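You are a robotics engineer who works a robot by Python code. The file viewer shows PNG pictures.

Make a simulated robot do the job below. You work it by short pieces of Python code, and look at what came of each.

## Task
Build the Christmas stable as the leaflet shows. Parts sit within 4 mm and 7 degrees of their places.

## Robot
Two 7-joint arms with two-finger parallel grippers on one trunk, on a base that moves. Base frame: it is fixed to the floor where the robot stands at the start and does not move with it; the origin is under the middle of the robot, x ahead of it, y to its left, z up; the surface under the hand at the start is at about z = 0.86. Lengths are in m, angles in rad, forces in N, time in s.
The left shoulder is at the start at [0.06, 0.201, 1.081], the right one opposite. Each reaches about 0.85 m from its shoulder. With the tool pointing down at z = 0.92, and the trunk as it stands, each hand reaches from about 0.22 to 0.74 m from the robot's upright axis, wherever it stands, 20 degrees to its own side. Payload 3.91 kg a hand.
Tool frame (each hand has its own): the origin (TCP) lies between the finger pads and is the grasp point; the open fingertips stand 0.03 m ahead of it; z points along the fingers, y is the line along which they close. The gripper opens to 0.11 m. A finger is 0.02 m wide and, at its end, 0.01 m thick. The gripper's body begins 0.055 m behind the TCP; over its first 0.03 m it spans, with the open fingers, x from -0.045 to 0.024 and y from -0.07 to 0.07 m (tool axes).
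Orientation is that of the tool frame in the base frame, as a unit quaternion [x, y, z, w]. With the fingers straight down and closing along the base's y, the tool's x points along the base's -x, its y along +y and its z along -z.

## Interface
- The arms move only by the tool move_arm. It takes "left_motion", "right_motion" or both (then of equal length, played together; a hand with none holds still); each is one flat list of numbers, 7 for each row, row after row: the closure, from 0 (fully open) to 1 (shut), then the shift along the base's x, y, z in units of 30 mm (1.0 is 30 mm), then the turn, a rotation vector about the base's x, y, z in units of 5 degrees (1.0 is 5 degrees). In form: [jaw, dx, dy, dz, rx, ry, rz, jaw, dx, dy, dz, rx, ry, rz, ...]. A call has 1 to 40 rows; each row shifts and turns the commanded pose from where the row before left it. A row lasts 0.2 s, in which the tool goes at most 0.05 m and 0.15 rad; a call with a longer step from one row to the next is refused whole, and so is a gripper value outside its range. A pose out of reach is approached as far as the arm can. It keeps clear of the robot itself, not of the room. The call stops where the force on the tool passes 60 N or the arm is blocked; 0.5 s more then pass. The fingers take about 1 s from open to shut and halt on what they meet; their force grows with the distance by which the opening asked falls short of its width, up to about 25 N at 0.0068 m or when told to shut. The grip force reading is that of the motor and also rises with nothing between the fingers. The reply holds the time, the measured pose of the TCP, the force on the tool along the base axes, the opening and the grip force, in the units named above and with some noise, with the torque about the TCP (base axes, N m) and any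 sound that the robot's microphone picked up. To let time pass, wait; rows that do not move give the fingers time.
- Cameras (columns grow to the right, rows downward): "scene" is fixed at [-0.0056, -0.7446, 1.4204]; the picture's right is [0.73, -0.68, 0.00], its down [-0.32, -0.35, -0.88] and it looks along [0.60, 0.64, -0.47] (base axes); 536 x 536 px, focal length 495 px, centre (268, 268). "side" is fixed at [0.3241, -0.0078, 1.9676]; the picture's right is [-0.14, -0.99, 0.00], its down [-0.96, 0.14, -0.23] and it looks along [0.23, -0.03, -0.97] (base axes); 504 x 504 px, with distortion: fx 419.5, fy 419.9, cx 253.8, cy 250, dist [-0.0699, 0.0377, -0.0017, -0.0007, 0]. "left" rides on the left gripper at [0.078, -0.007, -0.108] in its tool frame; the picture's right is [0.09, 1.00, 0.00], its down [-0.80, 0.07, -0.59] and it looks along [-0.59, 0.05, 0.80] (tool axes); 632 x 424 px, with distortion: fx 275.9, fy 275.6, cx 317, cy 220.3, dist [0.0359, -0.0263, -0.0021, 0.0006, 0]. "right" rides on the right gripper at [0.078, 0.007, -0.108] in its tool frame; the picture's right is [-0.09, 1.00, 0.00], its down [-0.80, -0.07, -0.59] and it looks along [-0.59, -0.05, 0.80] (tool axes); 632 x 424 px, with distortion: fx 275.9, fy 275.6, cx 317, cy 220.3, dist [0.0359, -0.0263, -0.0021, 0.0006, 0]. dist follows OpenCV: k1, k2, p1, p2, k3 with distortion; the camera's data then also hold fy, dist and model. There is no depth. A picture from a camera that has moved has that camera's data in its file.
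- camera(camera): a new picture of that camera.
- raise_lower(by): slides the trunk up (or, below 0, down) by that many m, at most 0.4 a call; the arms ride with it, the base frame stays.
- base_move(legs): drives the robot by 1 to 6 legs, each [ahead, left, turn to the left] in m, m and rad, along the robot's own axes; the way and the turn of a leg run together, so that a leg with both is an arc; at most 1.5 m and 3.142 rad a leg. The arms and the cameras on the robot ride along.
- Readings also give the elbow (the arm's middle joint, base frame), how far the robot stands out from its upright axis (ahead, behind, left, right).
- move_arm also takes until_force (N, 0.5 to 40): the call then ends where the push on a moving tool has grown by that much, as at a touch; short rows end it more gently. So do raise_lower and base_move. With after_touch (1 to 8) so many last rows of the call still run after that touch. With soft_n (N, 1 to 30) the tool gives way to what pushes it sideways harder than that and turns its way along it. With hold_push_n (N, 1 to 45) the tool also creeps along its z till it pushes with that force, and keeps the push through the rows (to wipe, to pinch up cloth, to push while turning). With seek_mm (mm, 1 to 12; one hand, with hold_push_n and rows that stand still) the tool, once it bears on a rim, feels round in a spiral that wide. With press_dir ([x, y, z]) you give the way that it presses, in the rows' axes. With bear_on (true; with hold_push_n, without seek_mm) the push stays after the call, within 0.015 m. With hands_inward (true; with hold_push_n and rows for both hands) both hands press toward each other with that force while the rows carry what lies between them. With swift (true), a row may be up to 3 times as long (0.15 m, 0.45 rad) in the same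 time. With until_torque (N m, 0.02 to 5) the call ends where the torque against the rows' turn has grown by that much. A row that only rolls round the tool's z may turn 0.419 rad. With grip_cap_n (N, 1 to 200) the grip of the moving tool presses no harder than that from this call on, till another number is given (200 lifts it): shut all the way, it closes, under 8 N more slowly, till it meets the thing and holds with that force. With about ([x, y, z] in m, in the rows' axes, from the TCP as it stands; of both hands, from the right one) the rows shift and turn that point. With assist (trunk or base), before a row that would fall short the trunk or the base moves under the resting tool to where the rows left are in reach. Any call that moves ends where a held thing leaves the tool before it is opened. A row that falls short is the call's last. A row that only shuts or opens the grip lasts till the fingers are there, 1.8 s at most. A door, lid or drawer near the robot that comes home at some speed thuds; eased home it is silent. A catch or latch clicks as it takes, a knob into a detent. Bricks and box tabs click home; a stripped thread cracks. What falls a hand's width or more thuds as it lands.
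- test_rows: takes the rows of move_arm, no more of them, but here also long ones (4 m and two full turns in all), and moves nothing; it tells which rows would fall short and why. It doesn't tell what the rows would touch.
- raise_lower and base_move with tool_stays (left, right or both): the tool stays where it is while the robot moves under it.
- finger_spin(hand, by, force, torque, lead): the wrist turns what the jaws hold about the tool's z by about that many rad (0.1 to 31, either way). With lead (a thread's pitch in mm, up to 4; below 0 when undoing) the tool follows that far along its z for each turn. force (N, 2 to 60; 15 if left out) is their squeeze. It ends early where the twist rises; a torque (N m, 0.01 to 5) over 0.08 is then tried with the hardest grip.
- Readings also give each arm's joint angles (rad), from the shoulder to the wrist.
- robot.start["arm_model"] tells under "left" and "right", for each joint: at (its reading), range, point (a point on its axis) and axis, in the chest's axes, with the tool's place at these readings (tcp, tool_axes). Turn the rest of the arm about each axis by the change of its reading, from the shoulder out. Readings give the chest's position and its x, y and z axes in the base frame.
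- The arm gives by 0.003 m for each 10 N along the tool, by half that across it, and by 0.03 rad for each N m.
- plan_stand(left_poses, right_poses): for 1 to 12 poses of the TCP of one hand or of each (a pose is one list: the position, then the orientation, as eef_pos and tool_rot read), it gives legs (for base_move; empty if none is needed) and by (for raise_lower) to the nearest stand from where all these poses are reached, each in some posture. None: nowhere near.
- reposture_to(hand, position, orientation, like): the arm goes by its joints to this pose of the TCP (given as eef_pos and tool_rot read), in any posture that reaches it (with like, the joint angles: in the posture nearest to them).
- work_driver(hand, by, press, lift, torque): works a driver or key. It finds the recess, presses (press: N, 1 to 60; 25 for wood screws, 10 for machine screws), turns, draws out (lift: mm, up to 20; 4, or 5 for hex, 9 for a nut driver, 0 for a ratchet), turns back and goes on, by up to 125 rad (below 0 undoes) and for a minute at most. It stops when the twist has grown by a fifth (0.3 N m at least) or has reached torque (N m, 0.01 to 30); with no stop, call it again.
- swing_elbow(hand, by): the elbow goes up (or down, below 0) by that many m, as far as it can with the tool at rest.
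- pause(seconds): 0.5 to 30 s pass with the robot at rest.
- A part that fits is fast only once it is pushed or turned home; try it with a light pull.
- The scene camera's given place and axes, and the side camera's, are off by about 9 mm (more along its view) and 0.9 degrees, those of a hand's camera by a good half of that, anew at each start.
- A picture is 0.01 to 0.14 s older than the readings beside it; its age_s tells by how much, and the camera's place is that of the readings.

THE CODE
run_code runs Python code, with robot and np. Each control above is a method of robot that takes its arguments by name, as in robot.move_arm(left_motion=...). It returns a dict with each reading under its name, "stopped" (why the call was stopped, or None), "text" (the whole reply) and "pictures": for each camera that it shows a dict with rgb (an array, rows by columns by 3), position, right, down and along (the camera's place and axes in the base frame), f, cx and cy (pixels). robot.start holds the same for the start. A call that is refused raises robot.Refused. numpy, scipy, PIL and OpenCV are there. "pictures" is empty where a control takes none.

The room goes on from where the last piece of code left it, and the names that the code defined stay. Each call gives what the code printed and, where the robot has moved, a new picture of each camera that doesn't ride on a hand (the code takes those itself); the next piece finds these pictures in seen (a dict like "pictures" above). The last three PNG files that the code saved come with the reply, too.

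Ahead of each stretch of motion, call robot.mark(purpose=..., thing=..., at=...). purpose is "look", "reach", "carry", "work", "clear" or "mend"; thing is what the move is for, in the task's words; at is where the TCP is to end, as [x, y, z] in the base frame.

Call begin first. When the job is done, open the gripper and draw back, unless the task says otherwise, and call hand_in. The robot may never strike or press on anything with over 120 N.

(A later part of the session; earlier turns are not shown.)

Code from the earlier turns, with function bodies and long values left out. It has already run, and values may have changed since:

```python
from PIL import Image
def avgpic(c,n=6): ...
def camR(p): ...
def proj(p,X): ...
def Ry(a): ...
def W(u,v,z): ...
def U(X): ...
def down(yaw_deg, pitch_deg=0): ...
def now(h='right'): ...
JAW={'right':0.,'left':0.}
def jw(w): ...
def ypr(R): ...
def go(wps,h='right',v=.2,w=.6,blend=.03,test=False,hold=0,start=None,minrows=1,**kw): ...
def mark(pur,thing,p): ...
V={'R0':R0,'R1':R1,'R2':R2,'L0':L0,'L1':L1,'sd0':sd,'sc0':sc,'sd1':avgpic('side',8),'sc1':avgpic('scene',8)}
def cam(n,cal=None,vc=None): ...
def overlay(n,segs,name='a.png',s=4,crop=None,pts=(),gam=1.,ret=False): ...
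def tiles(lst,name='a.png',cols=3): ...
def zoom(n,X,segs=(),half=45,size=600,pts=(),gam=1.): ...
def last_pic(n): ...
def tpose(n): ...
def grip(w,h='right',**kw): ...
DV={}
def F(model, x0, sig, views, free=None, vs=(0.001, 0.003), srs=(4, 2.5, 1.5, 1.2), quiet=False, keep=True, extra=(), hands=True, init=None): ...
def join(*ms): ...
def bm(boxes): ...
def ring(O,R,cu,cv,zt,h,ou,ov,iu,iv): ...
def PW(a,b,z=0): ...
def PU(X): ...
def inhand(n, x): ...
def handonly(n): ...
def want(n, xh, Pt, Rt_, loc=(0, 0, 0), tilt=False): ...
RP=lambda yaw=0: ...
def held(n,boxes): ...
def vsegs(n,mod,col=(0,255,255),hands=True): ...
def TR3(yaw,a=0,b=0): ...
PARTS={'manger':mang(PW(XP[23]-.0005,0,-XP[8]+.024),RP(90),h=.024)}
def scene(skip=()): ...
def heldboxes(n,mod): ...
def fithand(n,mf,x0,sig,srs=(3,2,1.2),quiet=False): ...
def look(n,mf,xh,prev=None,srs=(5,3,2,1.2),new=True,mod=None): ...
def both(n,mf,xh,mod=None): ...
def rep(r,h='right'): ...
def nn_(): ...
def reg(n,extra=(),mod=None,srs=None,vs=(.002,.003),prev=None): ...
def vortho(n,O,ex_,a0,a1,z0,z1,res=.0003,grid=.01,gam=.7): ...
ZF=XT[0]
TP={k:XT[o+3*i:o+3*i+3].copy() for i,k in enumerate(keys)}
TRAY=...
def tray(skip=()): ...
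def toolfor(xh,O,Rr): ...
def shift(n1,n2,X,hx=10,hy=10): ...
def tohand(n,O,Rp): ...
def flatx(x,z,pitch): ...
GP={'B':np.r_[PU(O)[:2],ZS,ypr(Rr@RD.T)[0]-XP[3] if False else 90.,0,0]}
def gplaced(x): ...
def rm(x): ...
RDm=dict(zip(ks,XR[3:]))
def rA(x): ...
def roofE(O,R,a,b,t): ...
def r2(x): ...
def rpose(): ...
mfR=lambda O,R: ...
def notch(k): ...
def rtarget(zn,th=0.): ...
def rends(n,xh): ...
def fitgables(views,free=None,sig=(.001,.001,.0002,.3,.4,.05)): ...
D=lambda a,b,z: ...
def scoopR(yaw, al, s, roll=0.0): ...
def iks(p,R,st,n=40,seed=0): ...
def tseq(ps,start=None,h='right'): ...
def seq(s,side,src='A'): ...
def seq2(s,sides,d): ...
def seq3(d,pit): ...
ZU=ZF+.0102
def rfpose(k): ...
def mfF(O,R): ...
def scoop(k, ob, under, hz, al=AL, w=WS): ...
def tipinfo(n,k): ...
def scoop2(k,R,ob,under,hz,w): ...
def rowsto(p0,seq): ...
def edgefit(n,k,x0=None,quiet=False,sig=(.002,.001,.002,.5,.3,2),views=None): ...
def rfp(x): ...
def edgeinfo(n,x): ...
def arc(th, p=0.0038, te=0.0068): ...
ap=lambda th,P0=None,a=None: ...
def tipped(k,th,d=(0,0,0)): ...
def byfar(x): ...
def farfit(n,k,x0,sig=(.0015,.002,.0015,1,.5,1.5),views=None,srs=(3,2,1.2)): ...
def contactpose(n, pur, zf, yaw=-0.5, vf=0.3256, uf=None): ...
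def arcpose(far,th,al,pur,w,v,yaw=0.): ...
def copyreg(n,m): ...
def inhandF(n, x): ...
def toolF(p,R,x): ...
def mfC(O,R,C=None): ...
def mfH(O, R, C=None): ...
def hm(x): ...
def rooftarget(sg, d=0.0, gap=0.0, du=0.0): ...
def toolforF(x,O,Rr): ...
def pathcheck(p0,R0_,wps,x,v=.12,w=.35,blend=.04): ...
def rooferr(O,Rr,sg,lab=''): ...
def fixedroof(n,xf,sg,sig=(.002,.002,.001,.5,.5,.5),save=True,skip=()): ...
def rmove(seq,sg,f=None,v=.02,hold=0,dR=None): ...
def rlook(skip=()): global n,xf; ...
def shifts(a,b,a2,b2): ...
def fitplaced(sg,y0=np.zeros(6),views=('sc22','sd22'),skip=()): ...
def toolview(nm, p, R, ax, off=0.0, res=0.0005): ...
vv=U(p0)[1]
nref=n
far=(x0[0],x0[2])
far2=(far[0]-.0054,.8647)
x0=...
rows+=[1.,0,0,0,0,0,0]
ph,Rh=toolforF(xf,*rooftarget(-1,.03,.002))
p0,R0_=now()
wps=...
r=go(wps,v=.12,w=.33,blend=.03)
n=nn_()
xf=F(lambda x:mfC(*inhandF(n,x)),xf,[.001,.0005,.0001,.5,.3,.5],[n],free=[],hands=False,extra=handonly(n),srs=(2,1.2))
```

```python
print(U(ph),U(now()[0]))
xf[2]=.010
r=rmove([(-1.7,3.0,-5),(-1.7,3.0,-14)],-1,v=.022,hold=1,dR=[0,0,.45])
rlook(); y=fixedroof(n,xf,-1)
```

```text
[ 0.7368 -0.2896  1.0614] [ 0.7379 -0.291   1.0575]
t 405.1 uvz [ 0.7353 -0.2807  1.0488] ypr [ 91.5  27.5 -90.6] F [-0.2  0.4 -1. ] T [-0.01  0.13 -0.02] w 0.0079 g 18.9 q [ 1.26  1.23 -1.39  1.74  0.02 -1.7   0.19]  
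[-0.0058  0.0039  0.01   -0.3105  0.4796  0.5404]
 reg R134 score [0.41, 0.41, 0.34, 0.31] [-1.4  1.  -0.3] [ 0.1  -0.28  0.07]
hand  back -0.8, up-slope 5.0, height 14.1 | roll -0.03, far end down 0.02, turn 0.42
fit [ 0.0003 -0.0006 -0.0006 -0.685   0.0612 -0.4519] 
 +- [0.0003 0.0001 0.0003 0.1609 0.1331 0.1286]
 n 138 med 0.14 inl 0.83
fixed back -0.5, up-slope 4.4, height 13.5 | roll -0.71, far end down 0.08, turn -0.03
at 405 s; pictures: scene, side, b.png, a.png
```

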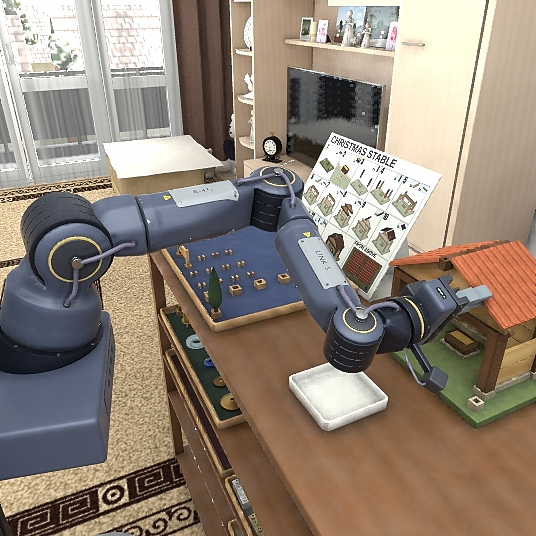

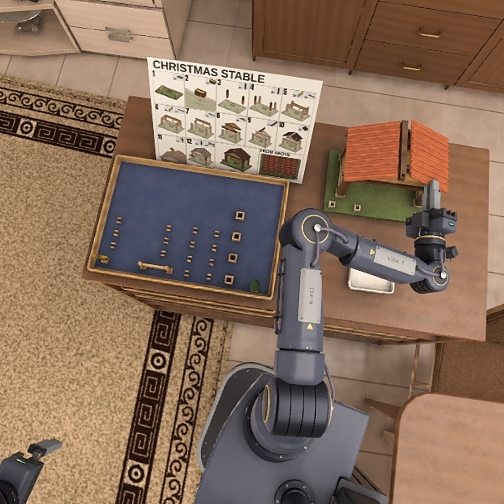

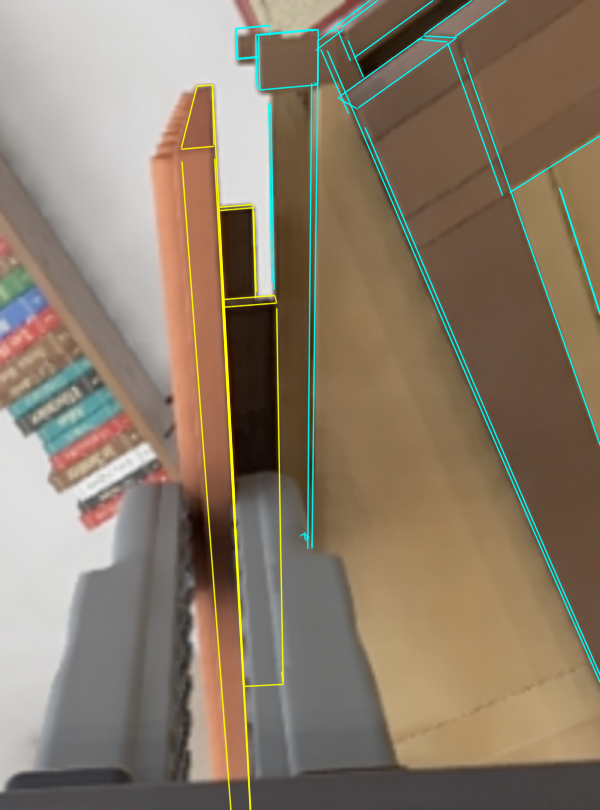

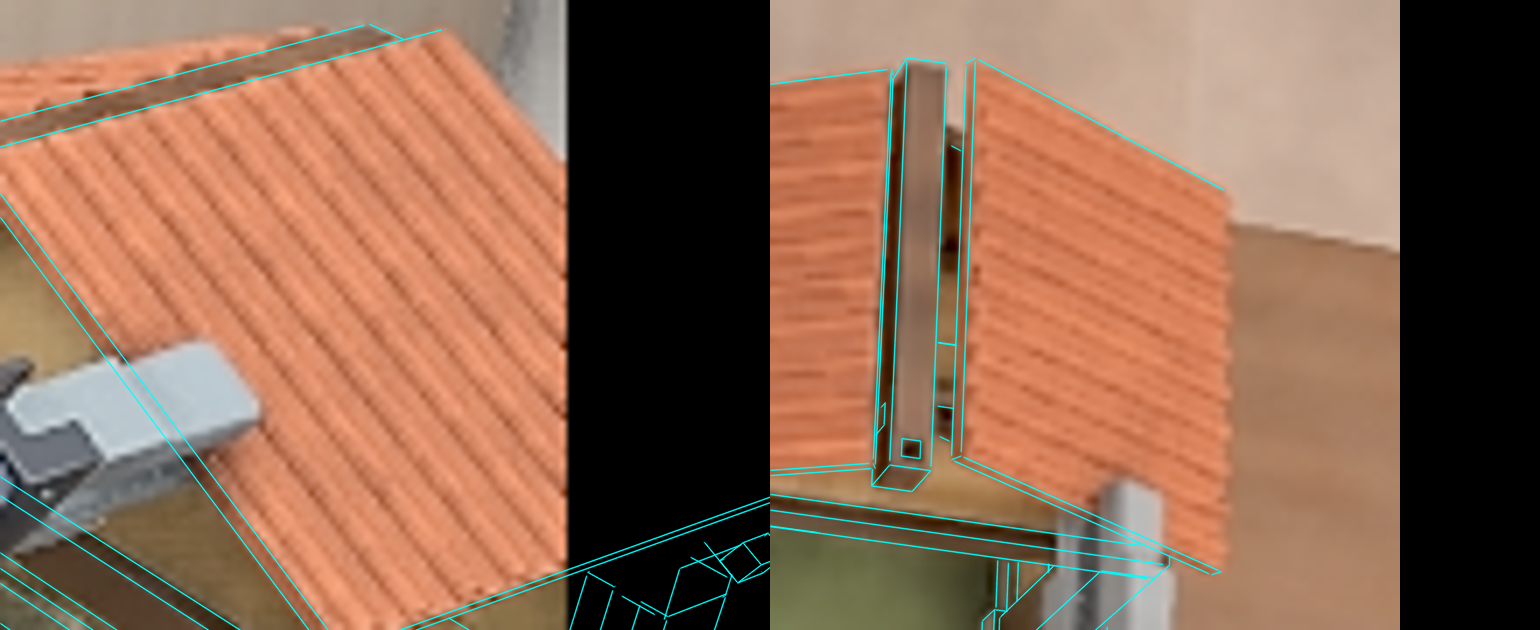

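```python
r=rmove([(.5,-2.8,-2.5),(.5,-2.8,-4.5)],-1,v=.012,hold=1)
rlook(); y=fixedroof(n,xf,-1,save=False)
```

```text
t 406.4 uvz [ 0.735  -0.281   1.0427] ypr [ 91.6  27.4 -90.5] F [ 0.5  0.7 -1.6] T [-0.01  0.1   0.02] w 0.0079 g 19.2 q [ 1.26  1.24 -1.38  1.73  0.03 -1.69  0.18]  
[-0.0058  0.0039  0.01   -0.4116  0.463   0.5562]
 reg R135 score [0.42, 0.42, 0.36, 0.32] [0.1 0.9 0.6] [ 0.1  -0.41  0.02]
hand  back 0.4, up-slope 2.1, height 9.6 | roll -0.09, far end down 0.09, turn 0.44
fit [-0.0004 -0.0002  0.     -0.7757 -0.0081 -0.5358] 
 +- [0.0003 0.0001 0.0003 0.164  0.1349 0.1283]
 n 139 med 0.16 inl 0.8
fixed back 0.0, up-slope 1.9, height 9.7 | roll -0.87, far end down 0.08, turn -0.10
at 406 s; pictures: scene, side, b.png
```

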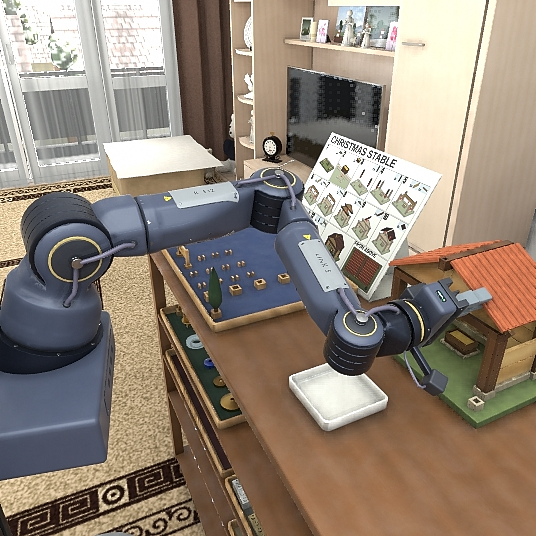

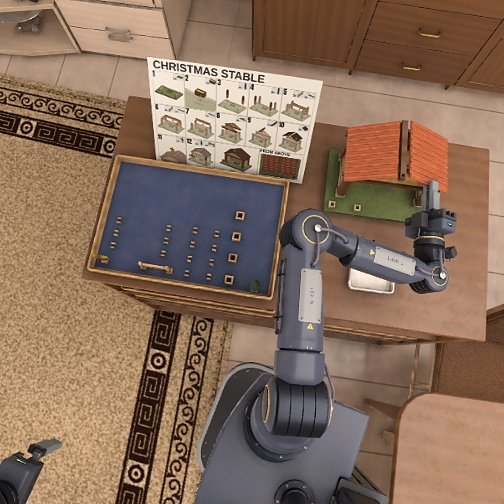

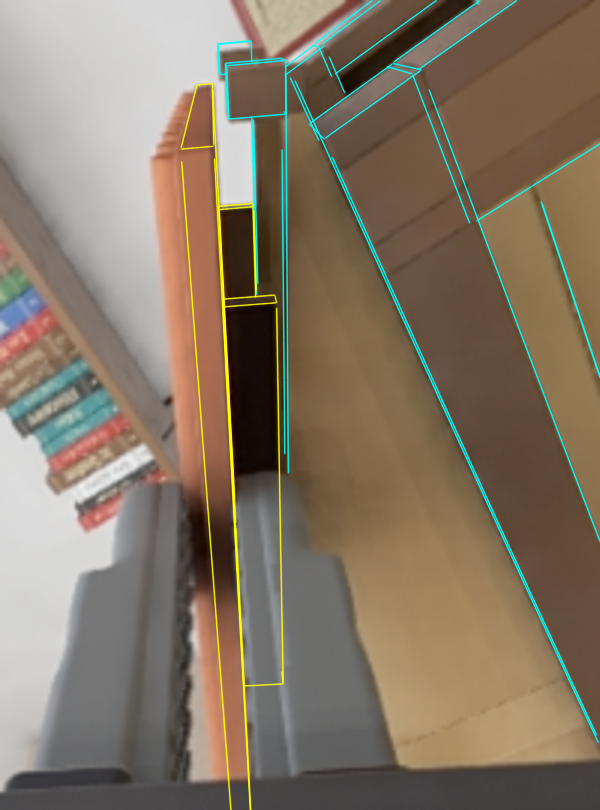

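```python
r=rmove([(0,-.2,-5),(0,-.8,-8.5),(0,-.8,-11.5)],-1,f=1.8,v=.008)
rlook(); y=fixedroof(n,xf,-1)
```

```text
t 409.0 uvz [ 0.7357 -0.2773  1.0349] ypr [ 91.5  27.5 -90.6] F [-1.6 -0.7 -0.8] T [ 0.03  0.08 -0.03] w 0.0079 g 18.7 q [ 1.25  1.26 -1.37  1.73  0.05 -1.69  0.18] STOP stopped in row 10 (right hand): the force on the tool changed by as much as 
[-0.006   0.0039  0.01   -0.534   0.4717  0.4971]
 reg R136 score [0.42, 0.42, 0.4, 0.37] [ 0.8  0.9 -0.1] [ 0.15 -0.26  0.27]
hand  back 1.8, up-slope 1.8, height 0.5 | roll 0.03, far end down 0.04, turn 0.37
fit [-0.0014 -0.0005  0.0007 -0.3662 -0.2496 -0.4743] 
 +- [0.0003 0.0001 0.0003 0.1671 0.1402 0.1285]
 n 138 med 0.15 inl 0.82
fixed back 0.4, up-slope 1.3, height 1.2 | roll -0.34, far end down -0.21, turn -0.10
at 409 s; pictures: scene, side, b.png, a.png
```

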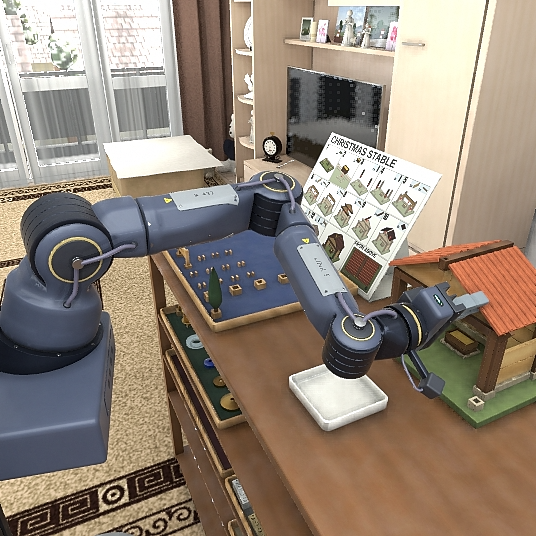

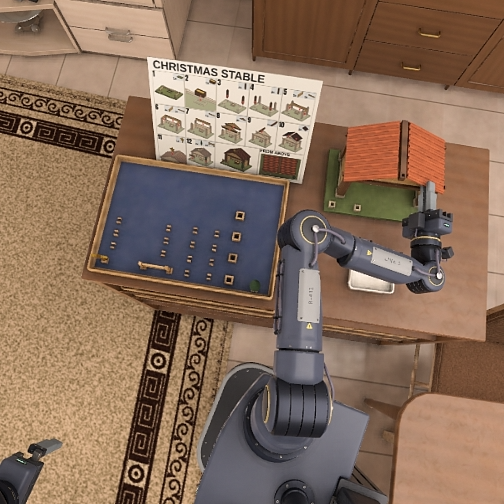

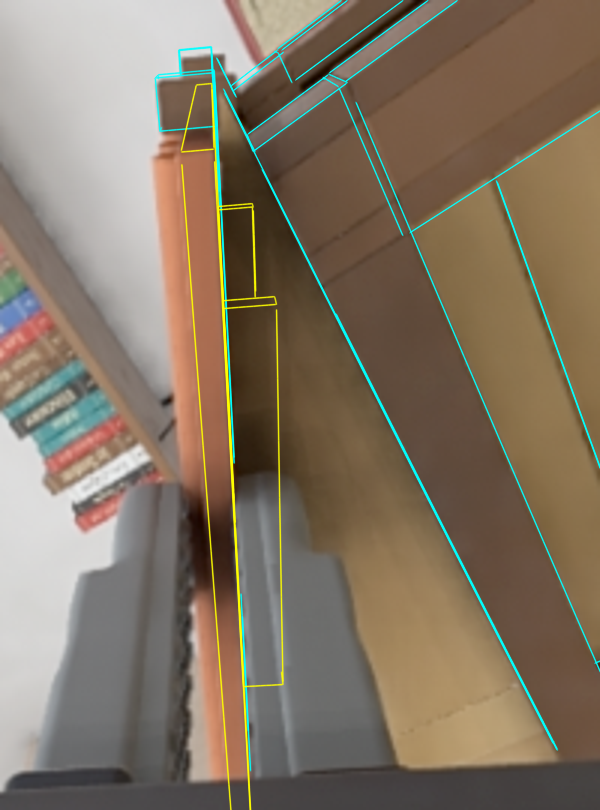

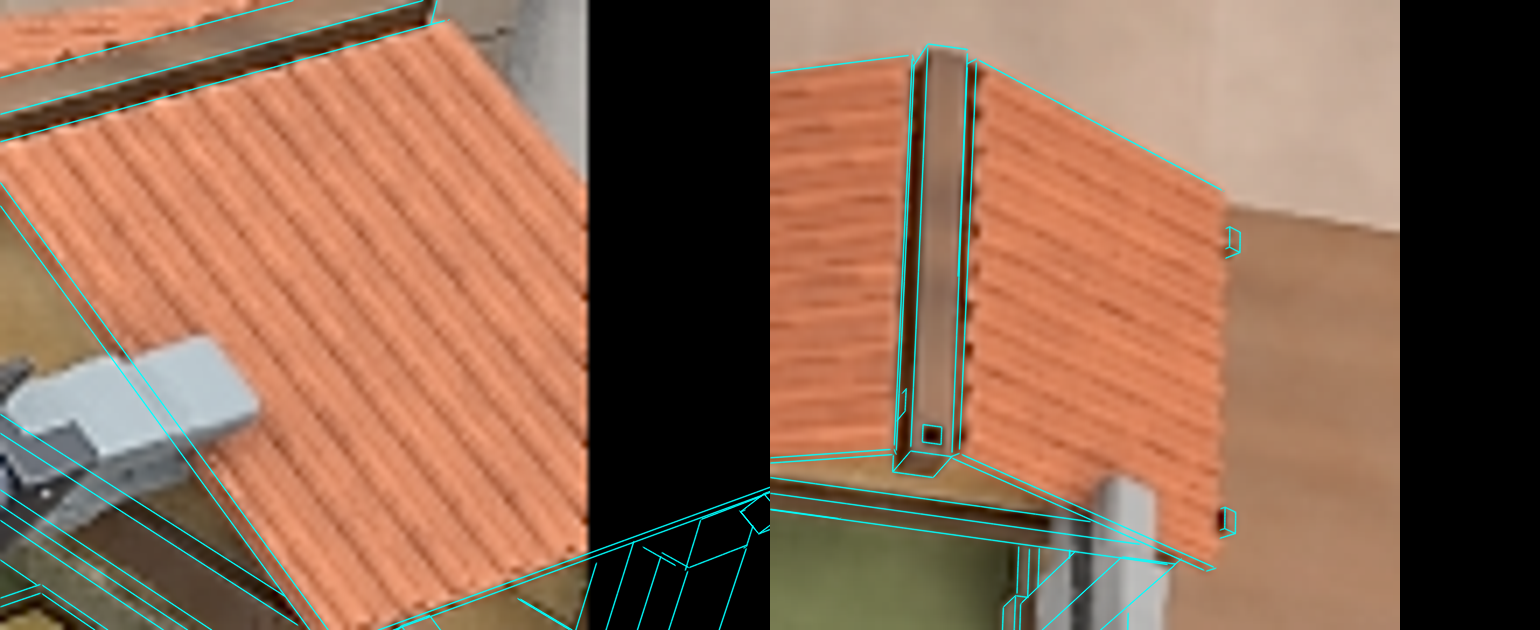

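```python
mark('clear','second roof plate',now()[0]+W(-.05,0,0))
rows=[]
for w_ in(.008,.012,.016,.018): rows+=[jw(w_),0,0,0,0,0,0]
r=robot.move_arm(right_motion=[float(x) for x in rows+[jw(.018),0,0,0,0,0,0]]); JAW['right']=jw(.018); rep(r,'right')
n=nn_(); last_pic(n); copyreg(n,'R136')
M=fitplaced(-1); PARTS['roofR']=M; TRAY.pop('B')
for nm,X in dict(ridgeF=PW(-.072,0,.175),ridgeB=PW(.07,0,.18),roofLb=PW(.073,.06,.15),roofLf=PW(-.074,.10,.13),postFR=PW(-.06,-.115,.06),tsock=PW(-.089,-.125,0)).items(): print(nm,'scene',shift('scL','sc22',X,5,5),'side',shift('sdL','sd22',X,4,4))
reg(n,mod=scene())
overlay(n,vsegs(n,scene()),'a.png',s=2.2,crop=(220,0,632,270),gam=.7)
ims=[zoom(nm,W(.485,.507,.905),half=h,size=450,gam=.7) for nm,h in[('R4',60),('R39',60),('sc20',22),('sd21',22)]]; tiles(ims,'b.png',cols=4)
```

```text
t 410.6 uvz [ 0.7353 -0.2772  1.0357] ypr [ 91.3  27.8 -90.2] F [-0.4 -0.  -0.4] T [ 0.03 -0.01  0.04] w 0.0208 g 0.1 q [ 1.25  1.26 -1.37  1.73  0.05 -1.69  0.18]  
fit [ 0.0021  0.001  -0.0017 -0.2462 -0.1092 -0.1324] 
 +- [0.0003 0.0001 0.0003 0.1835 0.145  0.1367]
 n 119 med 0.16 inl 0.88
fixed back 2.1, up-slope 2.0, height -1.7 | roll -0.25, far end down -0.11, turn -0.13
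ridgeF scene [-0.11 -0.1 ] side [-0.04  0.1 ]
ridgeB scene [-0.24 -0.29] side [0.07 0.26]
roofLb scene [-0.02 -0.01] side [-0.19  0.1 ]
roofLf scene [ 0.19 -0.08] side [0.47 0.13]
postFR scene [-0.27 -0.2 ] side [-2.31  3.11]
tsock scene [ 0.02 -0.01] side [-0.33 -0.4 ]
 reg R137 score [0.4, 0.39, 0.37, 0.3] [ 0.7  0.9 -0.9] [ 0.14 -0.39  0.22]
at 411 s; pictures: scene, side, a.png, b.png
```

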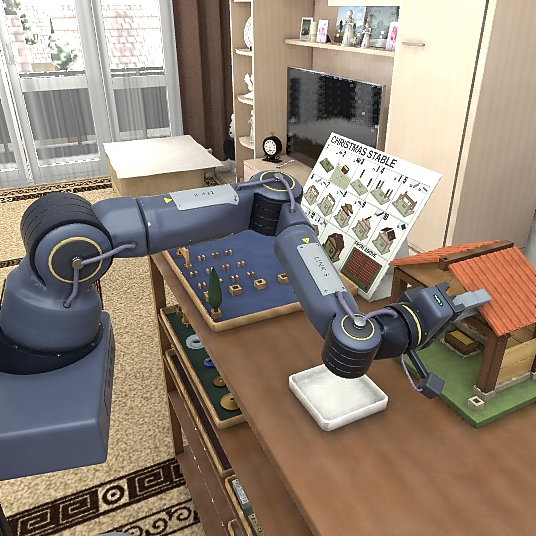

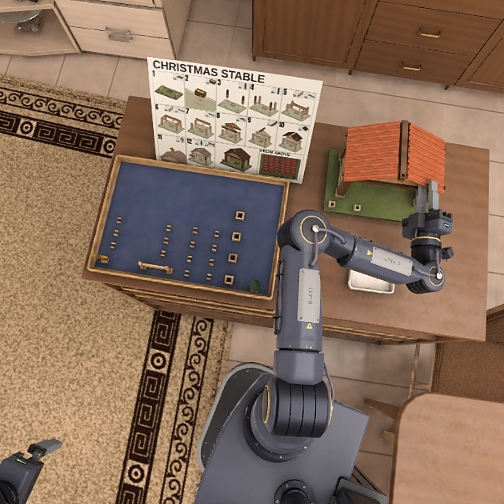

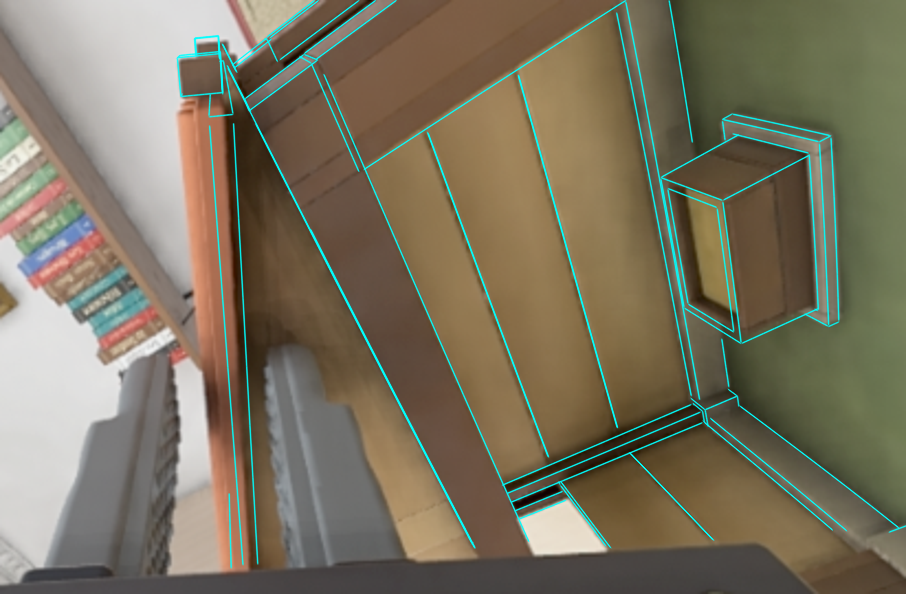

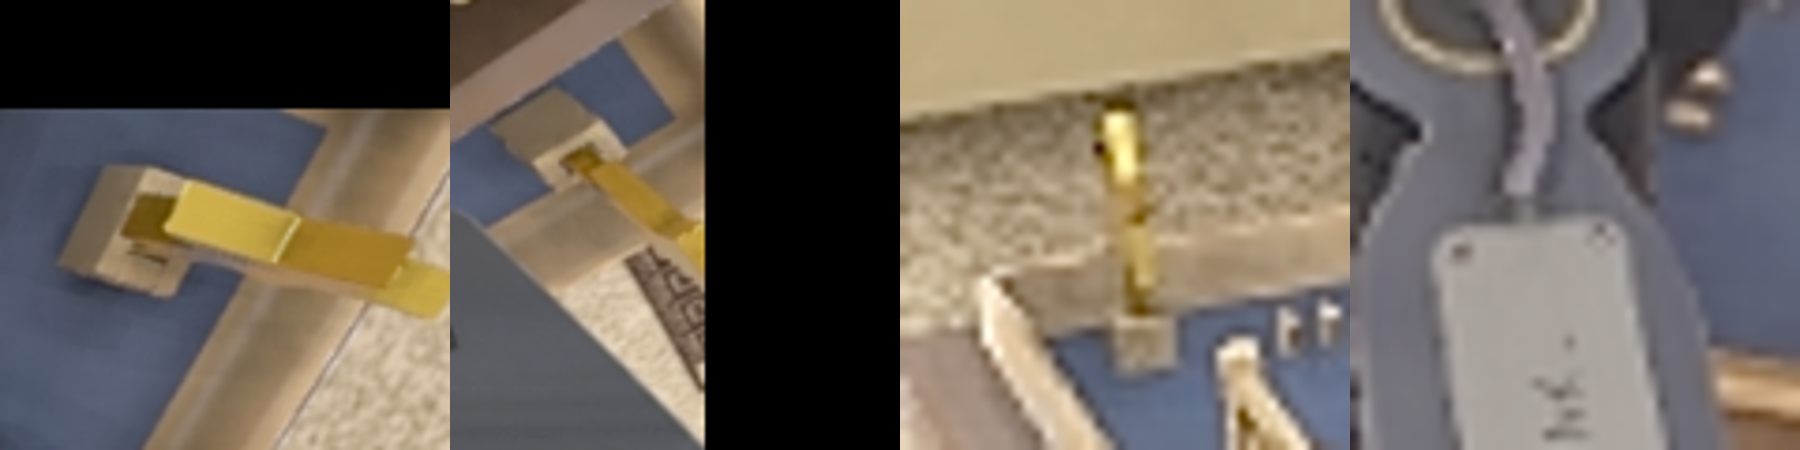

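```python
PARTS['roofR']=mfC(*rooftarget(-1,0,.0015,.001))
V['L2']=avgpic('left',12); V['L2']['jaw_w']=.11
V['sdX']=V['sd21']
for nm in['L2','L1','L0','R1','sd15','sc20']:
    c=cam(nm); X=W(.485,.507,.92); Y=(X-c['position'])@camR(c); print(nm,U(c['position']).round(2),proj(c,X)[0].round(0),Y.round(2))
reg('L2',mod=tray())
tiles([vortho(nm,W(.485,0,0),W(0,-1,0),-.545,-.47,.86,.96,res=.0002) for nm in['L2','sd15','sdS']]+[zoom('L2',W(.485,.507,.905),vsegs('L2',tray()),half=(40,50),size=400,gam=.7)],cols=4)
```

```text
L2 [0.03 0.33 1.32] [ 55. 193.] [-0.43 -0.04  0.46]
L1 [0.15 0.31 1.32] [129. 197.] [-0.31 -0.04  0.46]
L0 [0.32 0.16 1.27] [473. 235.] [0.25 0.02 0.45]
R1 [0.5  0.2  1.34] [372. 207.] [ 0.1  -0.02  0.51]
sd15 [0.31 0.09 1.97] [ 99. 257.] [-0.4   0.02  1.07]
sc20 [ 0.21 -0.71  1.42] [167. 222.] [-0.27 -0.12  1.32]
 reg L2 score [0.56, 0.54, 0.5, 0.5] [-7.2  0.1 -1.1] [ 0.68 -0.14 -0.18]
at 411 s; pictures: a.png
```

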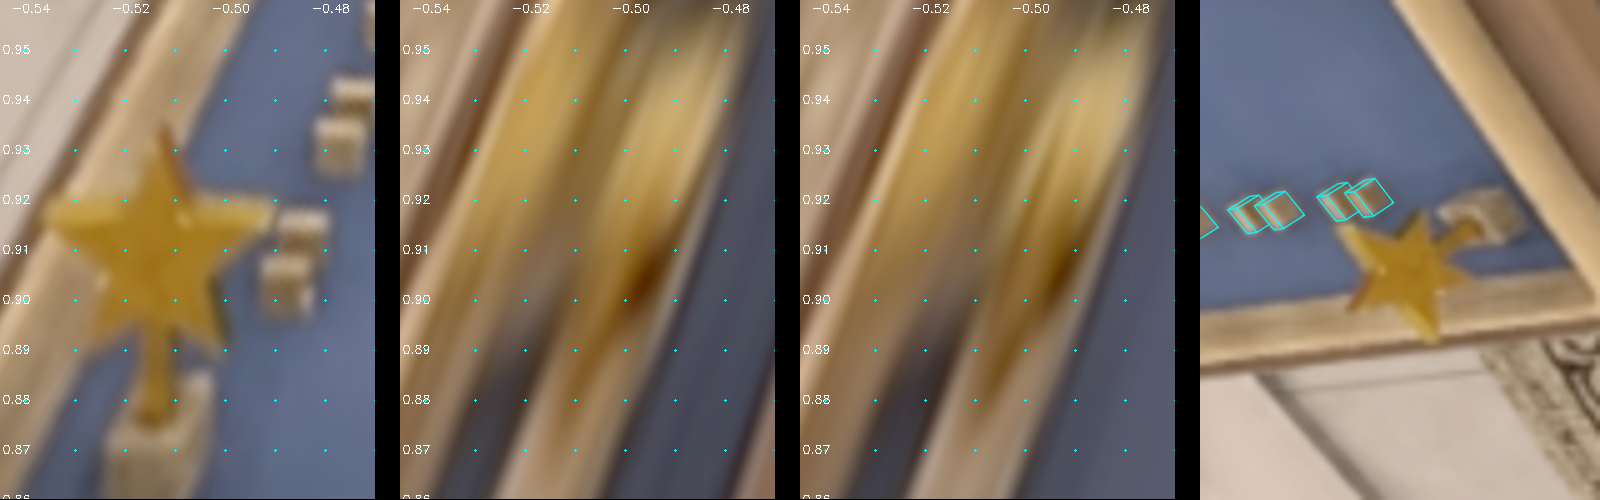

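```python
SD=dict(R=.024,r=.0100,t=.006,zc=.046,pg=.0057)
def starm(O,R,D=None): # O: middle of the peg's lower end; the star's plane is x-z
    D=D or SD; an=np.radians(90+36*np.arange(10)); rr=np.where(np.arange(10)%2,D['r'],D['R']); pr=np.c_[rr*np.cos(an),np.zeros(10),rr*np.sin(an)+D['zc']]
    P={s:O+(pr+[0,s*D['t']/2,0])@R.T for s in(-1,1)}; A=np.r_[P[1],P[-1],P[1]]; B=np.r_[np.roll(P[1],1,0),np.roll(P[-1],1,0),P[-1]]
    occ=[]; C=O+R@[0,0,D['zc']]; hw=D['r']*np.sin(np.radians(36)); b0=D['r']*np.cos(np.radians(36))
    for k in range(5):
        Rk=R@Ry(np.radians(72*k)); occ.append((C+Rk@[0,0,b0/2],Rk,(2*hw,D['t'],b0)))
        for f0,f1 in[(0,.2),(.2,.4),(.4,.6),(.6,.8)]:
            L_=D['R']-b0; occ.append((C+Rk@[0,0,b0+L_*(f0+f1)/2],Rk,(2*hw*(1-f1),D['t'],L_*(f1-f0))))
    hp=D['zc']-D['r']-.002
    return join((A,B,occ),bm([(O+R@[0,0,hp/2],R,(D['pg'],D['pg'],hp))]))
def sm(x):
    D=dict(R=x[5],r=x[6],t=x[7],zc=x[8],pg=x[9]); O=W(x[0],x[1],ZF+.0012)
    return join(starm(O,TR3(x[2],x[3],x[4]),D),ring(W(x[10],x[11],0),TR3(x[12]),0,0,x[13],x[13]-ZF,x[14],x[14],x[15],x[15]))
x0=np.r_[.485,.5135,90,0,0,.024,.010,.006,.046,.0057,.485,.5135,0,.876,.015,.0068]
x=F(sm,x0,[.002,.002,3,1,1,.001,.001,.001,.002,.0005,.002,.002,2,.002,.002,.0005],['L2','R4','R39','sc20','R99','R100'],free=[],srs=(5,4,3,2,1.2)); XS=x
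tiles([zoom(nm,W(.485,.512,.895),vsegs(nm,sm(x)),half=h,size=450,gam=.7) for nm,h in[('R4',60),('R39',50),('sc20',22),('L2',30)]],cols=4)
```

```text
fit [ 0.4854  0.5142 89.4398  0.5411  0.5274  0.0237  0.0096  0.006   0.0451  0.0046  0.4858  0.5142  0.7557  0.8768  0.0158  0.0073] 
 +- [0.0001 0.0002 0.0986 0.1978 0.1205 0.0001 0.0003 0.     0.0002 0.0003 0.     0.0001 0.4029 0.0002 0.0001 0.0002]
 n 317 med 0.28 inl 0.71
at 411 s; pictures: a.png
```

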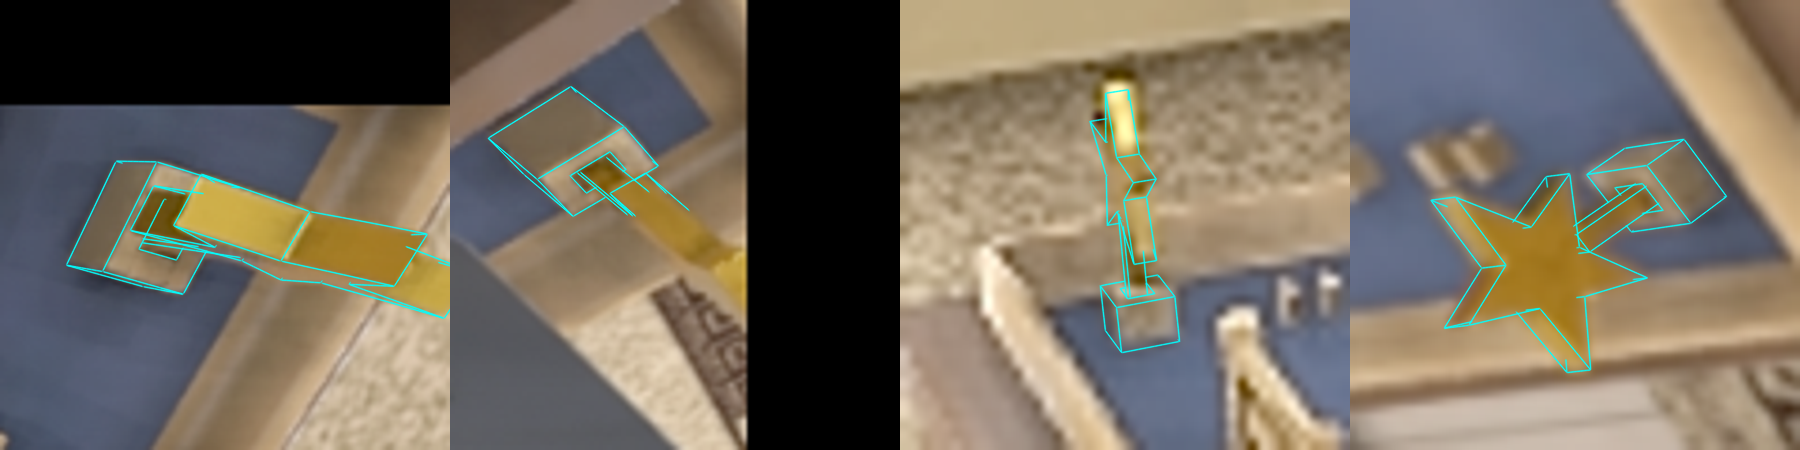

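```python
SD.update(R=XS[5],r=XS[6],t=XS[7],zc=XS[8],pg=.0058); TP['star']=np.r_[XS[:5]]
def spose(): x=TP['star']; return W(x[0],x[1],ZF+.0012),TR3(x[2],x[3],x[4])
TRAY['star']=starm(*spose()); TRAY['sholder']=ring(W(XS[10],XS[11],0),TR3(XS[12]),0,0,XS[13],XS[13]-ZF,XS[14],XS[14],XS[15],XS[15])
def rhole(): O,R=gplaced(GP['R']); return O+R@[-RDm['xh'],0,RDm['h']]
print(U(rhole()),PU(rhole()))
p0,R0_=now()
for pit in(0,8,14):
    Rg_=down(89.7,pit); Cs=spose()[0]+[0,0,SD['zc']]; pg=Cs-Rg_[:,2]*.020
    ps=rhole()+(pg-spose()[0])
    S=[(p0-R0_[:,2]*.035,R0_),(W(.665,-.17,1.11),scoopR(0,20,-1,12)),(W(.56,.2,1.10),scoopR(0,62,-1)),(pg+[0,0,.1],Rg_),(pg,Rg_),(pg+[0,0,.08],Rg_),(W(.62,.1,1.16),Rg_),(ps+[0,0,.035],down(91,pit)),(ps+[0,0,-.013],down(91,pit)),(ps+[0,0,.05],down(91,pit))]
    print(pit,U(ps),tseq(S)[:200])
```

```text
[ 0.7572 -0.2018  1.0733] [-0.0702  0.001   0.1826]
0 [ 0.7572 -0.2018  1.1383] every row is in reach
8 [ 0.7572 -0.2046  1.1381] every row is in reach
14 [ 0.7571 -0.2067  1.1377] every row is in reach
at 411 s; pictures: scene, side
```

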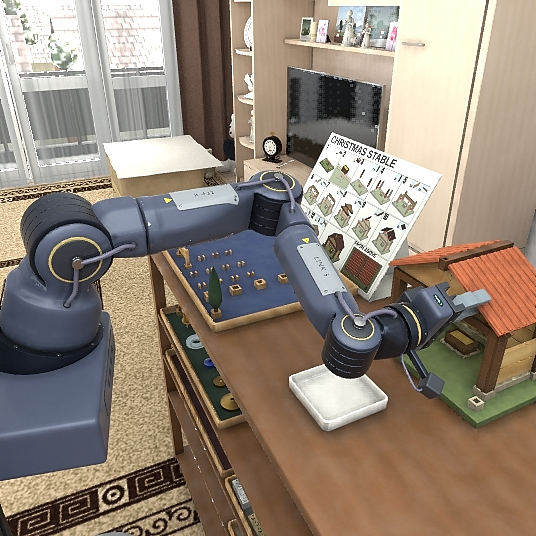

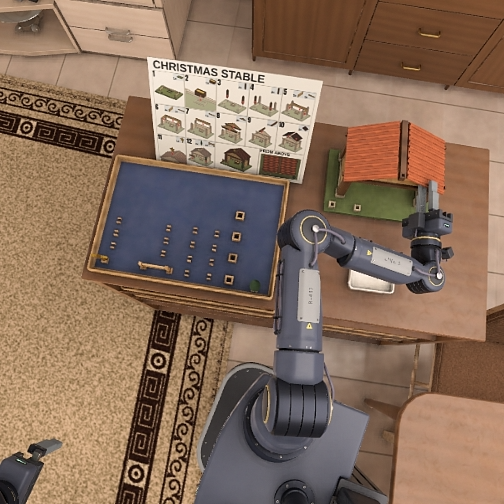

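```python
PIT=10; Rg_=down(89.7,PIT); Cs=spose()[0]+[0,0,SD['zc']]; pg=Cs-Rg_[:,2]*.020
wps=[(p0-R0_[:,2]*.04,R0_,None),(W(.66,-.17,1.11),scoopR(0,20,-1,12),jw(.02)),(W(.56,.2,1.10),scoopR(0,62,-1),None),(pg+[0,0,.105]+W(.01,-.02,0),Rg_,None),(pg+[0,0,.05],Rg_,None)]
mark('reach','star',pg)
r=go(wps,v=.2,w=.6,blend=.015,hold=2)
n=nn_(); last_pic(n); reg(n,mod=tray())
overlay(n,vsegs(n,tray()),'a.png',s=2.4,crop=(120,0,560,270),gam=.7)
V['scR']=avgpic('scene',12); copyreg('scR','scS'); V['sdR']=avgpic('side',12); copyreg('sdR','sdS')
```

```text
t 417.1 uvz [0.4837 0.512  0.9793] ypr [90.  10.4 -0.1] F [ 0.4  0.5 -0.2] T [ 0.03 -0.01  0.  ] w 0.0201 g 0.1 q [-0.29  1.55 -1.87  1.11 -1.54 -1.5   2.07]  
 reg R138 score [0.7, 0.7, 0.7, 0.7] [-1.6  1.3  1.6] [ 0.   -0.12 -0.07]
at 417 s; pictures: scene, side, a.png
```

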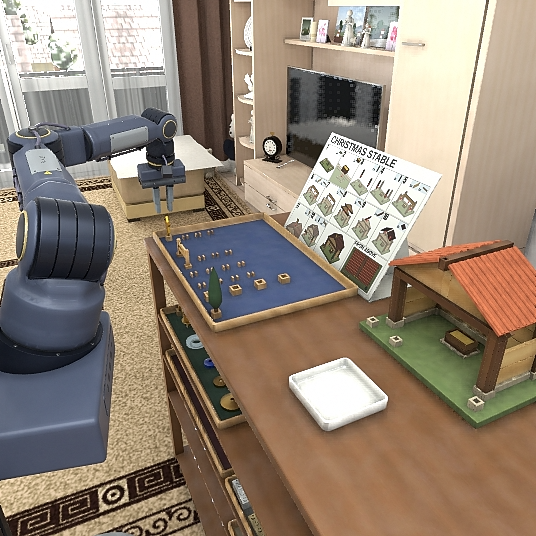

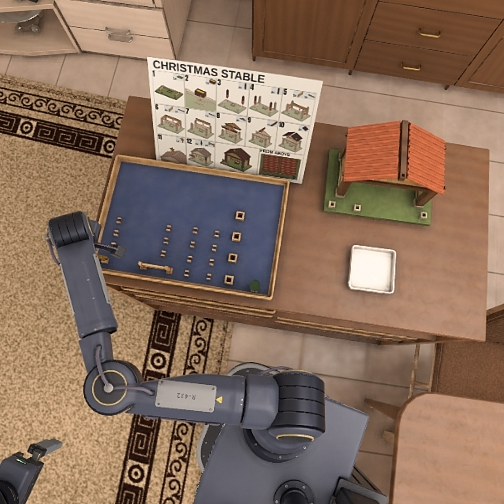

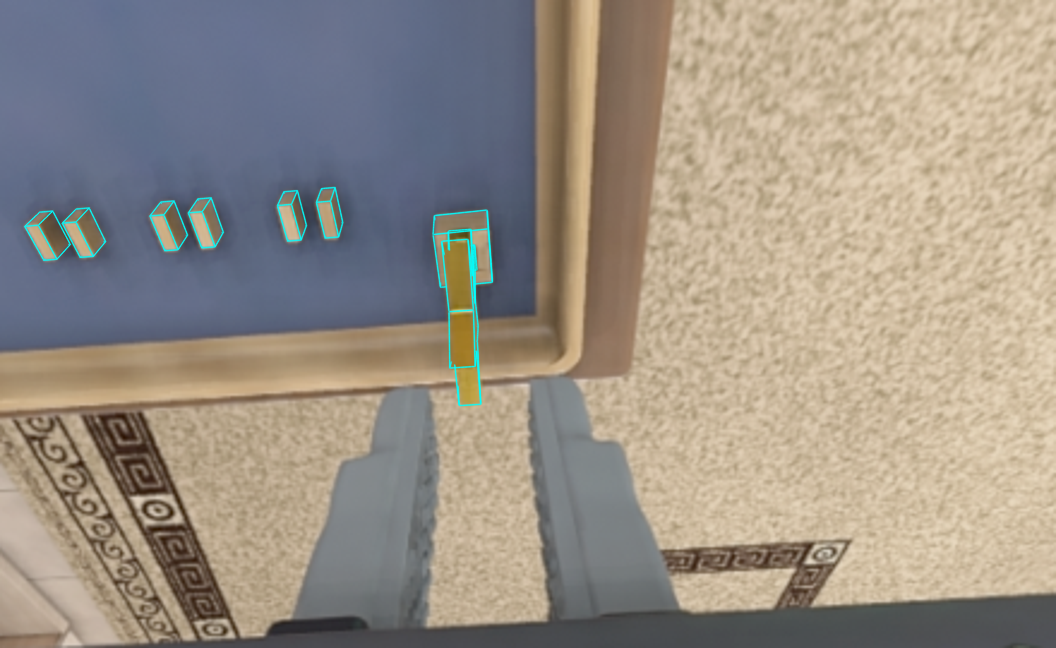

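```python
XS=F(sm,XS,[.001,.001,1,1,1,.0005,.0005,.0003,.001,.0005,.001,.001,1,.001,.001,.0003],['L2','R4','R39','sc20',n],free=[],srs=(2,1.2))
SD.update(R=XS[5],r=XS[6],t=XS[7],zc=XS[8]); TP['star']=XS[:5].copy(); TRAY['star']=starm(*spose()); TRAY['sholder']=ring(W(XS[10],XS[11],0),TR3(XS[12]),0,0,XS[13],XS[13]-ZF,XS[14],XS[14],XS[15],XS[15])
Os,Rs=spose(); Rg_=down(TP['star'][2]+.25,PIT); pg=Os+Rs[:,2]*SD['zc']-Rg_[:,2]*.020
r=go([(pg+[0,0,.028],Rg_,None),(pg,Rg_,None)],v=.04,start=tpose(n),blend=.008,hold=1); assert not r['stopped']
n=nn_(); last_pic(n); reg(n,mod=tray()); x0=tohand(n,Os,Rs); p,R=tpose(n); print('star centre in the tool frame',(R.T@(Os+Rs[:,2]*SD['zc']-p)).round(4),x0)
Image.fromarray(zoom(n,Os+[0,0,.03],vsegs(n,tray()),half=(50,60),size=600,gam=.7)).save('a.png')
```

```text
fit [ 0.4854  0.5142 89.4496  0.5669  0.4812  0.0238  0.0097  0.0059  0.045   0.0046  0.4857  0.5142  0.646   0.8768  0.0157  0.0075] 
 +- [0.0001 0.0002 0.0841 0.1696 0.0851 0.0001 0.0003 0.     0.0001 0.0002 0.     0.0001 0.317  0.0001 0.0001 0.0002]
 n 470 med 0.28 inl 0.72
t 419.2 uvz [0.4908 0.5076 0.9283] ypr [90.  10.   0.2] F [-0.3 -0.8  0.3] T [ 0.01 -0.01 -0.01] w 0.0201 g 0.1 q [-0.24  1.62 -1.84  1.12 -1.48 -1.44  2.04]  
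 reg R139 score [0.69, 0.69, 0.69, 0.41] [-2.9  2.4 -0.4] [-0.02 -0.1  -0.2 ]
star centre in the tool frame [-0.0006  0.002   0.0184] [ 0.0068  0.0023  0.0628 -0.3832  9.4415  0.4589]
at 419 s; pictures: scene, side, a.png
```

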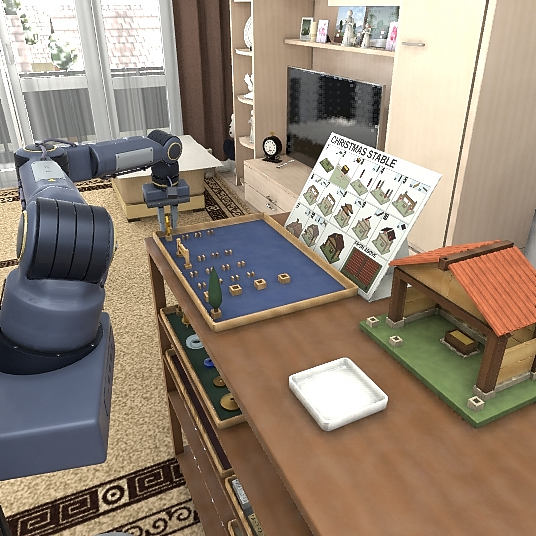

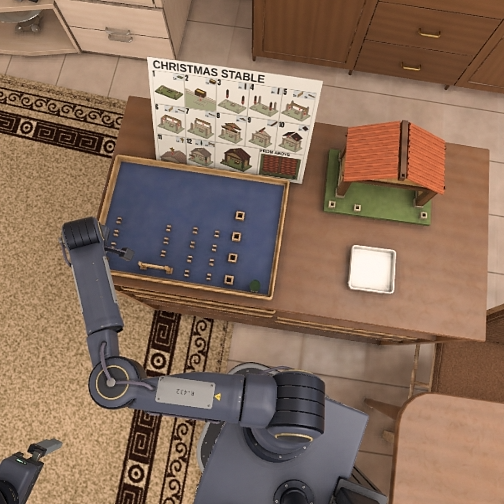

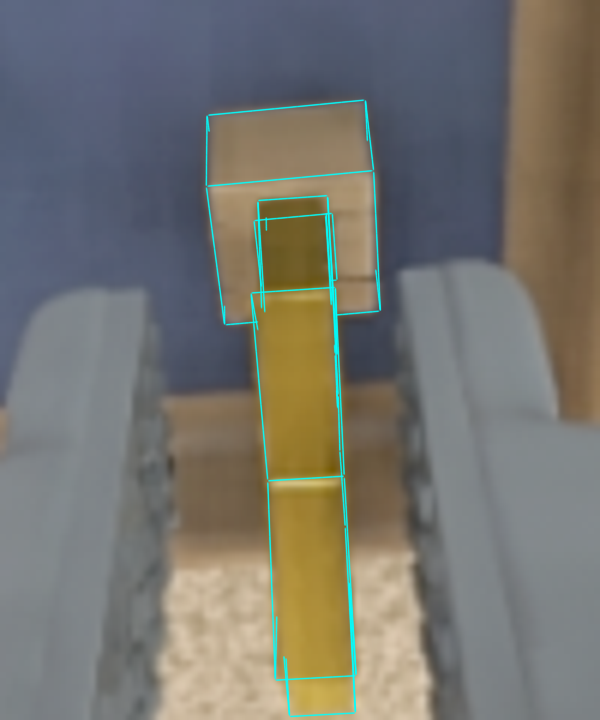

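```python
p0,R0_=now(); r=go([(p0+R0_[:,1]*.0015,R0_,None)],v=.01,start=(p0,R0_),hold=1)
n=nn_(); last_pic(n); reg(n,mod=tray()); p,R=tpose(n); e=R.T@(Os+Rs[:,2]*SD['zc']-p); print(e.round(4))
if abs(e[1])<.001:
    r=grip(0.); assert .004<r['right_gripper_width']<.007
    m=TRAY.pop('star'); n=nn_(); last_pic(n); held(n,heldboxes(n,m)); reg(n,mod=tray())
    mfS=lambda O,R: starm(O,R)
    x0=tohand(n,Os,Rs); print('expected',x0)
    xh=fithand(n,mfS,flatx(x0[0],x0[2],x0[4]),(.0005,.0003,.0003,.2,.3,.2),srs=(2,1.5,1.2))
    Image.fromarray(zoom(n,Os+[0,0,.03],vsegs(n,tray())+vsegs(n,mfS(*inhand(n,xh)),(255,255,0),hands=False),half=(50,60),size=600,gam=.7)).save('a.png')
```

```text
t 420.1 uvz [0.489  0.5072 0.9284] ypr [89.9 10.1  0.2] F [-1.   0.2 -0.8] T [0.01 0.03 0.02] w 0.0201 g 0.0 q [-0.25  1.62 -1.84  1.12 -1.48 -1.44  2.04]  
 reg R140 score [0.72, 0.72, 0.72, 0.44] [-2.3  2.5  0.1] [ 0.02 -0.12 -0.05]
[-0.0008  0.0009  0.019 ]
t 421.1 uvz [0.488  0.5076 0.9295] ypr [89.6 10.1  0. ] F [ 0.3 -0.1  1.1] T [0.01 0.07 0.  ] w 0.0057 g 24.9 q [-0.25  1.62 -1.84  1.12 -1.48 -1.44  2.05]  
 reg R141 score [0.76, 0.76, 0.76, 0.76] [-2.4  2.2 -0.4] [ 0.01 -0.33 -0.07]
expected [ 0.0069  0.0006  0.064  -0.7999  9.5466  0.132 ]
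fit [0.0069 0.0002 0.0639 0.01   9.6339 0.1485] 
 +- [0.0002 0.0001 0.0002 0.0919 0.1761 0.1439]
 n 83 med 0.21 inl 0.78
at 421 s; pictures: scene, side, a.png
```

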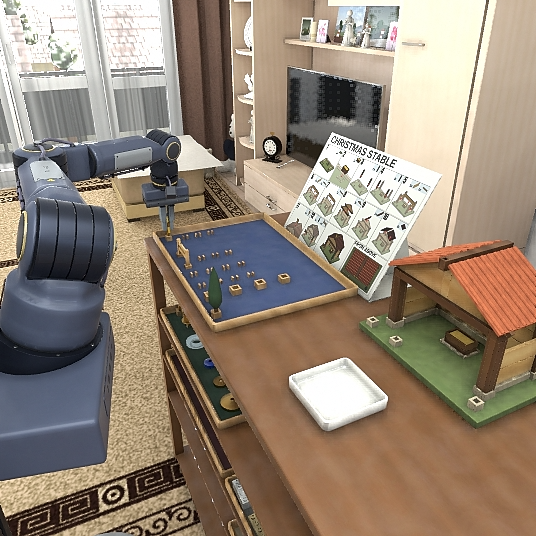

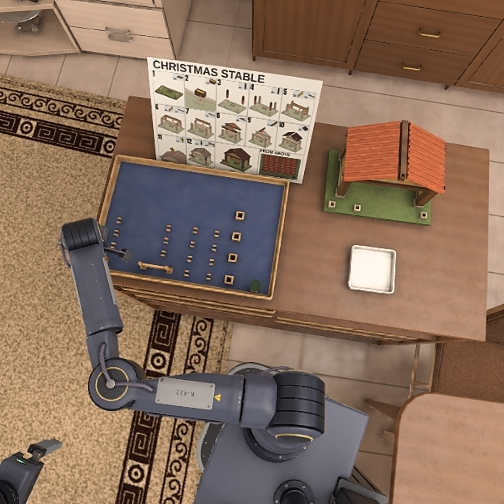

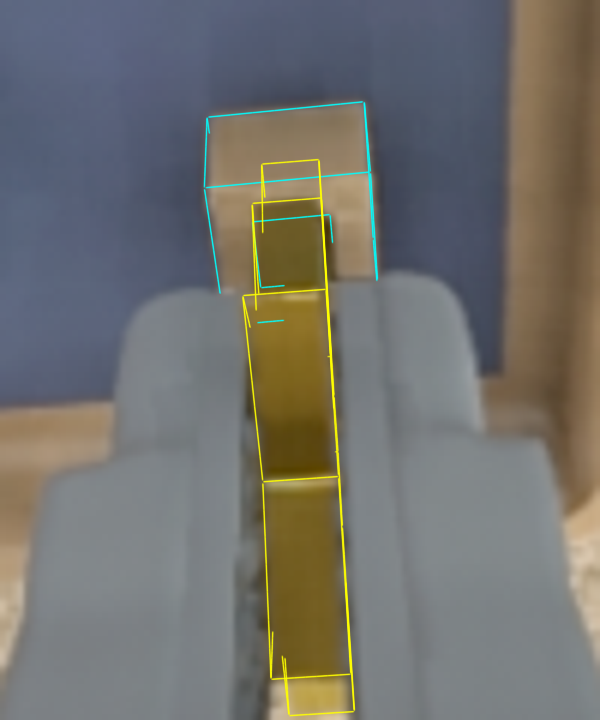

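```python
Rt_=RP(90.07); Pt=rhole()
ph,Rh=toolfor(xh,Pt+[0,0,.012],Rt_); p0,R0_=now(); print(U(ph),ypr(Rh))
wps=[(p0+[0,0,.075],R0_,None),(W(.60,.18,1.14),Rh,None),(ph+[0,0,.025]+W(-.025,.03,0),Rh,None),(ph,Rh,None)]
go(wps,v=.2,w=.6,blend=.025,test=True)
mark('carry','star',ph+[0,0,-.025])
r=go([(p0+[0,0,.018],R0_,None)],v=.025,start=(p0,R0_),until_force=5); assert not r['stopped']
r=go(wps,v=.2,w=.6,blend=.025,hold=2)
n=nn_(); last_pic(n); xh=fithand(n,mfS,xh,(.0004,.0002,.0003,.1,.2,.1),srs=(1.5,1.2)); look(n,mfS,xh,new=False); want(n,xh,Pt,Rt_)
tiles([overlay(n,both(n,mfS,xh),s=2,crop=(60,0,560,270),gam=.7,ret=True),zoom(n,Pt,[],half=(30,27),size=600,gam=.7)],cols=2) if False else None
overlay(n,both(n,mfS,xh),'a.png',s=2,crop=(60,0,560,270),gam=.7)
tiles([zoom(n,Pt,both(n,mfS,xh),half=(30,30),size=600,gam=.7),zoom(n,Pt,[],half=(30,30),size=600,gam=.7)],'b.png',cols=2)
```

```text
[ 0.7574 -0.2057  1.1494] [91.1089  9.6339 -0.0025]
25 every row is in reach
t 423.0 uvz [0.4889 0.5078 0.9453] ypr [89.7 10.  -0.2] F [ 0.   0.2 -0.4] T [-0.02  0.03  0.01] w 0.0057 g 25.1 q [-0.26  1.6  -1.85  1.12 -1.5  -1.46  2.05]  
t 428.9 uvz [ 0.7581 -0.2066  1.1499] ypr [91.   9.4  0.1] F [ 1.2 -0.4 -0.7] T [ 0.04  0.   -0.01] w 0.0057 g 25.0 q [ 1.41  0.76 -1.35  0.61 -1.93 -1.9   0.88]  
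fit [ 0.0072  0.0003  0.0637 -0.0596  9.6995  0.1885] 
 +- [0.0002 0.0001 0.0002 0.0701 0.1338 0.089 ]
 n 89 med 0.39 inl 0.65
 reg R142 score [0.58, 0.58, 0.58, 0.54] [-0.9  2.9 -0.5] [-0.01  0.19  0.33]
part off by [-0.5  1.5 12.1] rot [-0.31  0.32  0.18]
at 429 s; pictures: scene, side, a.png, b.png
```

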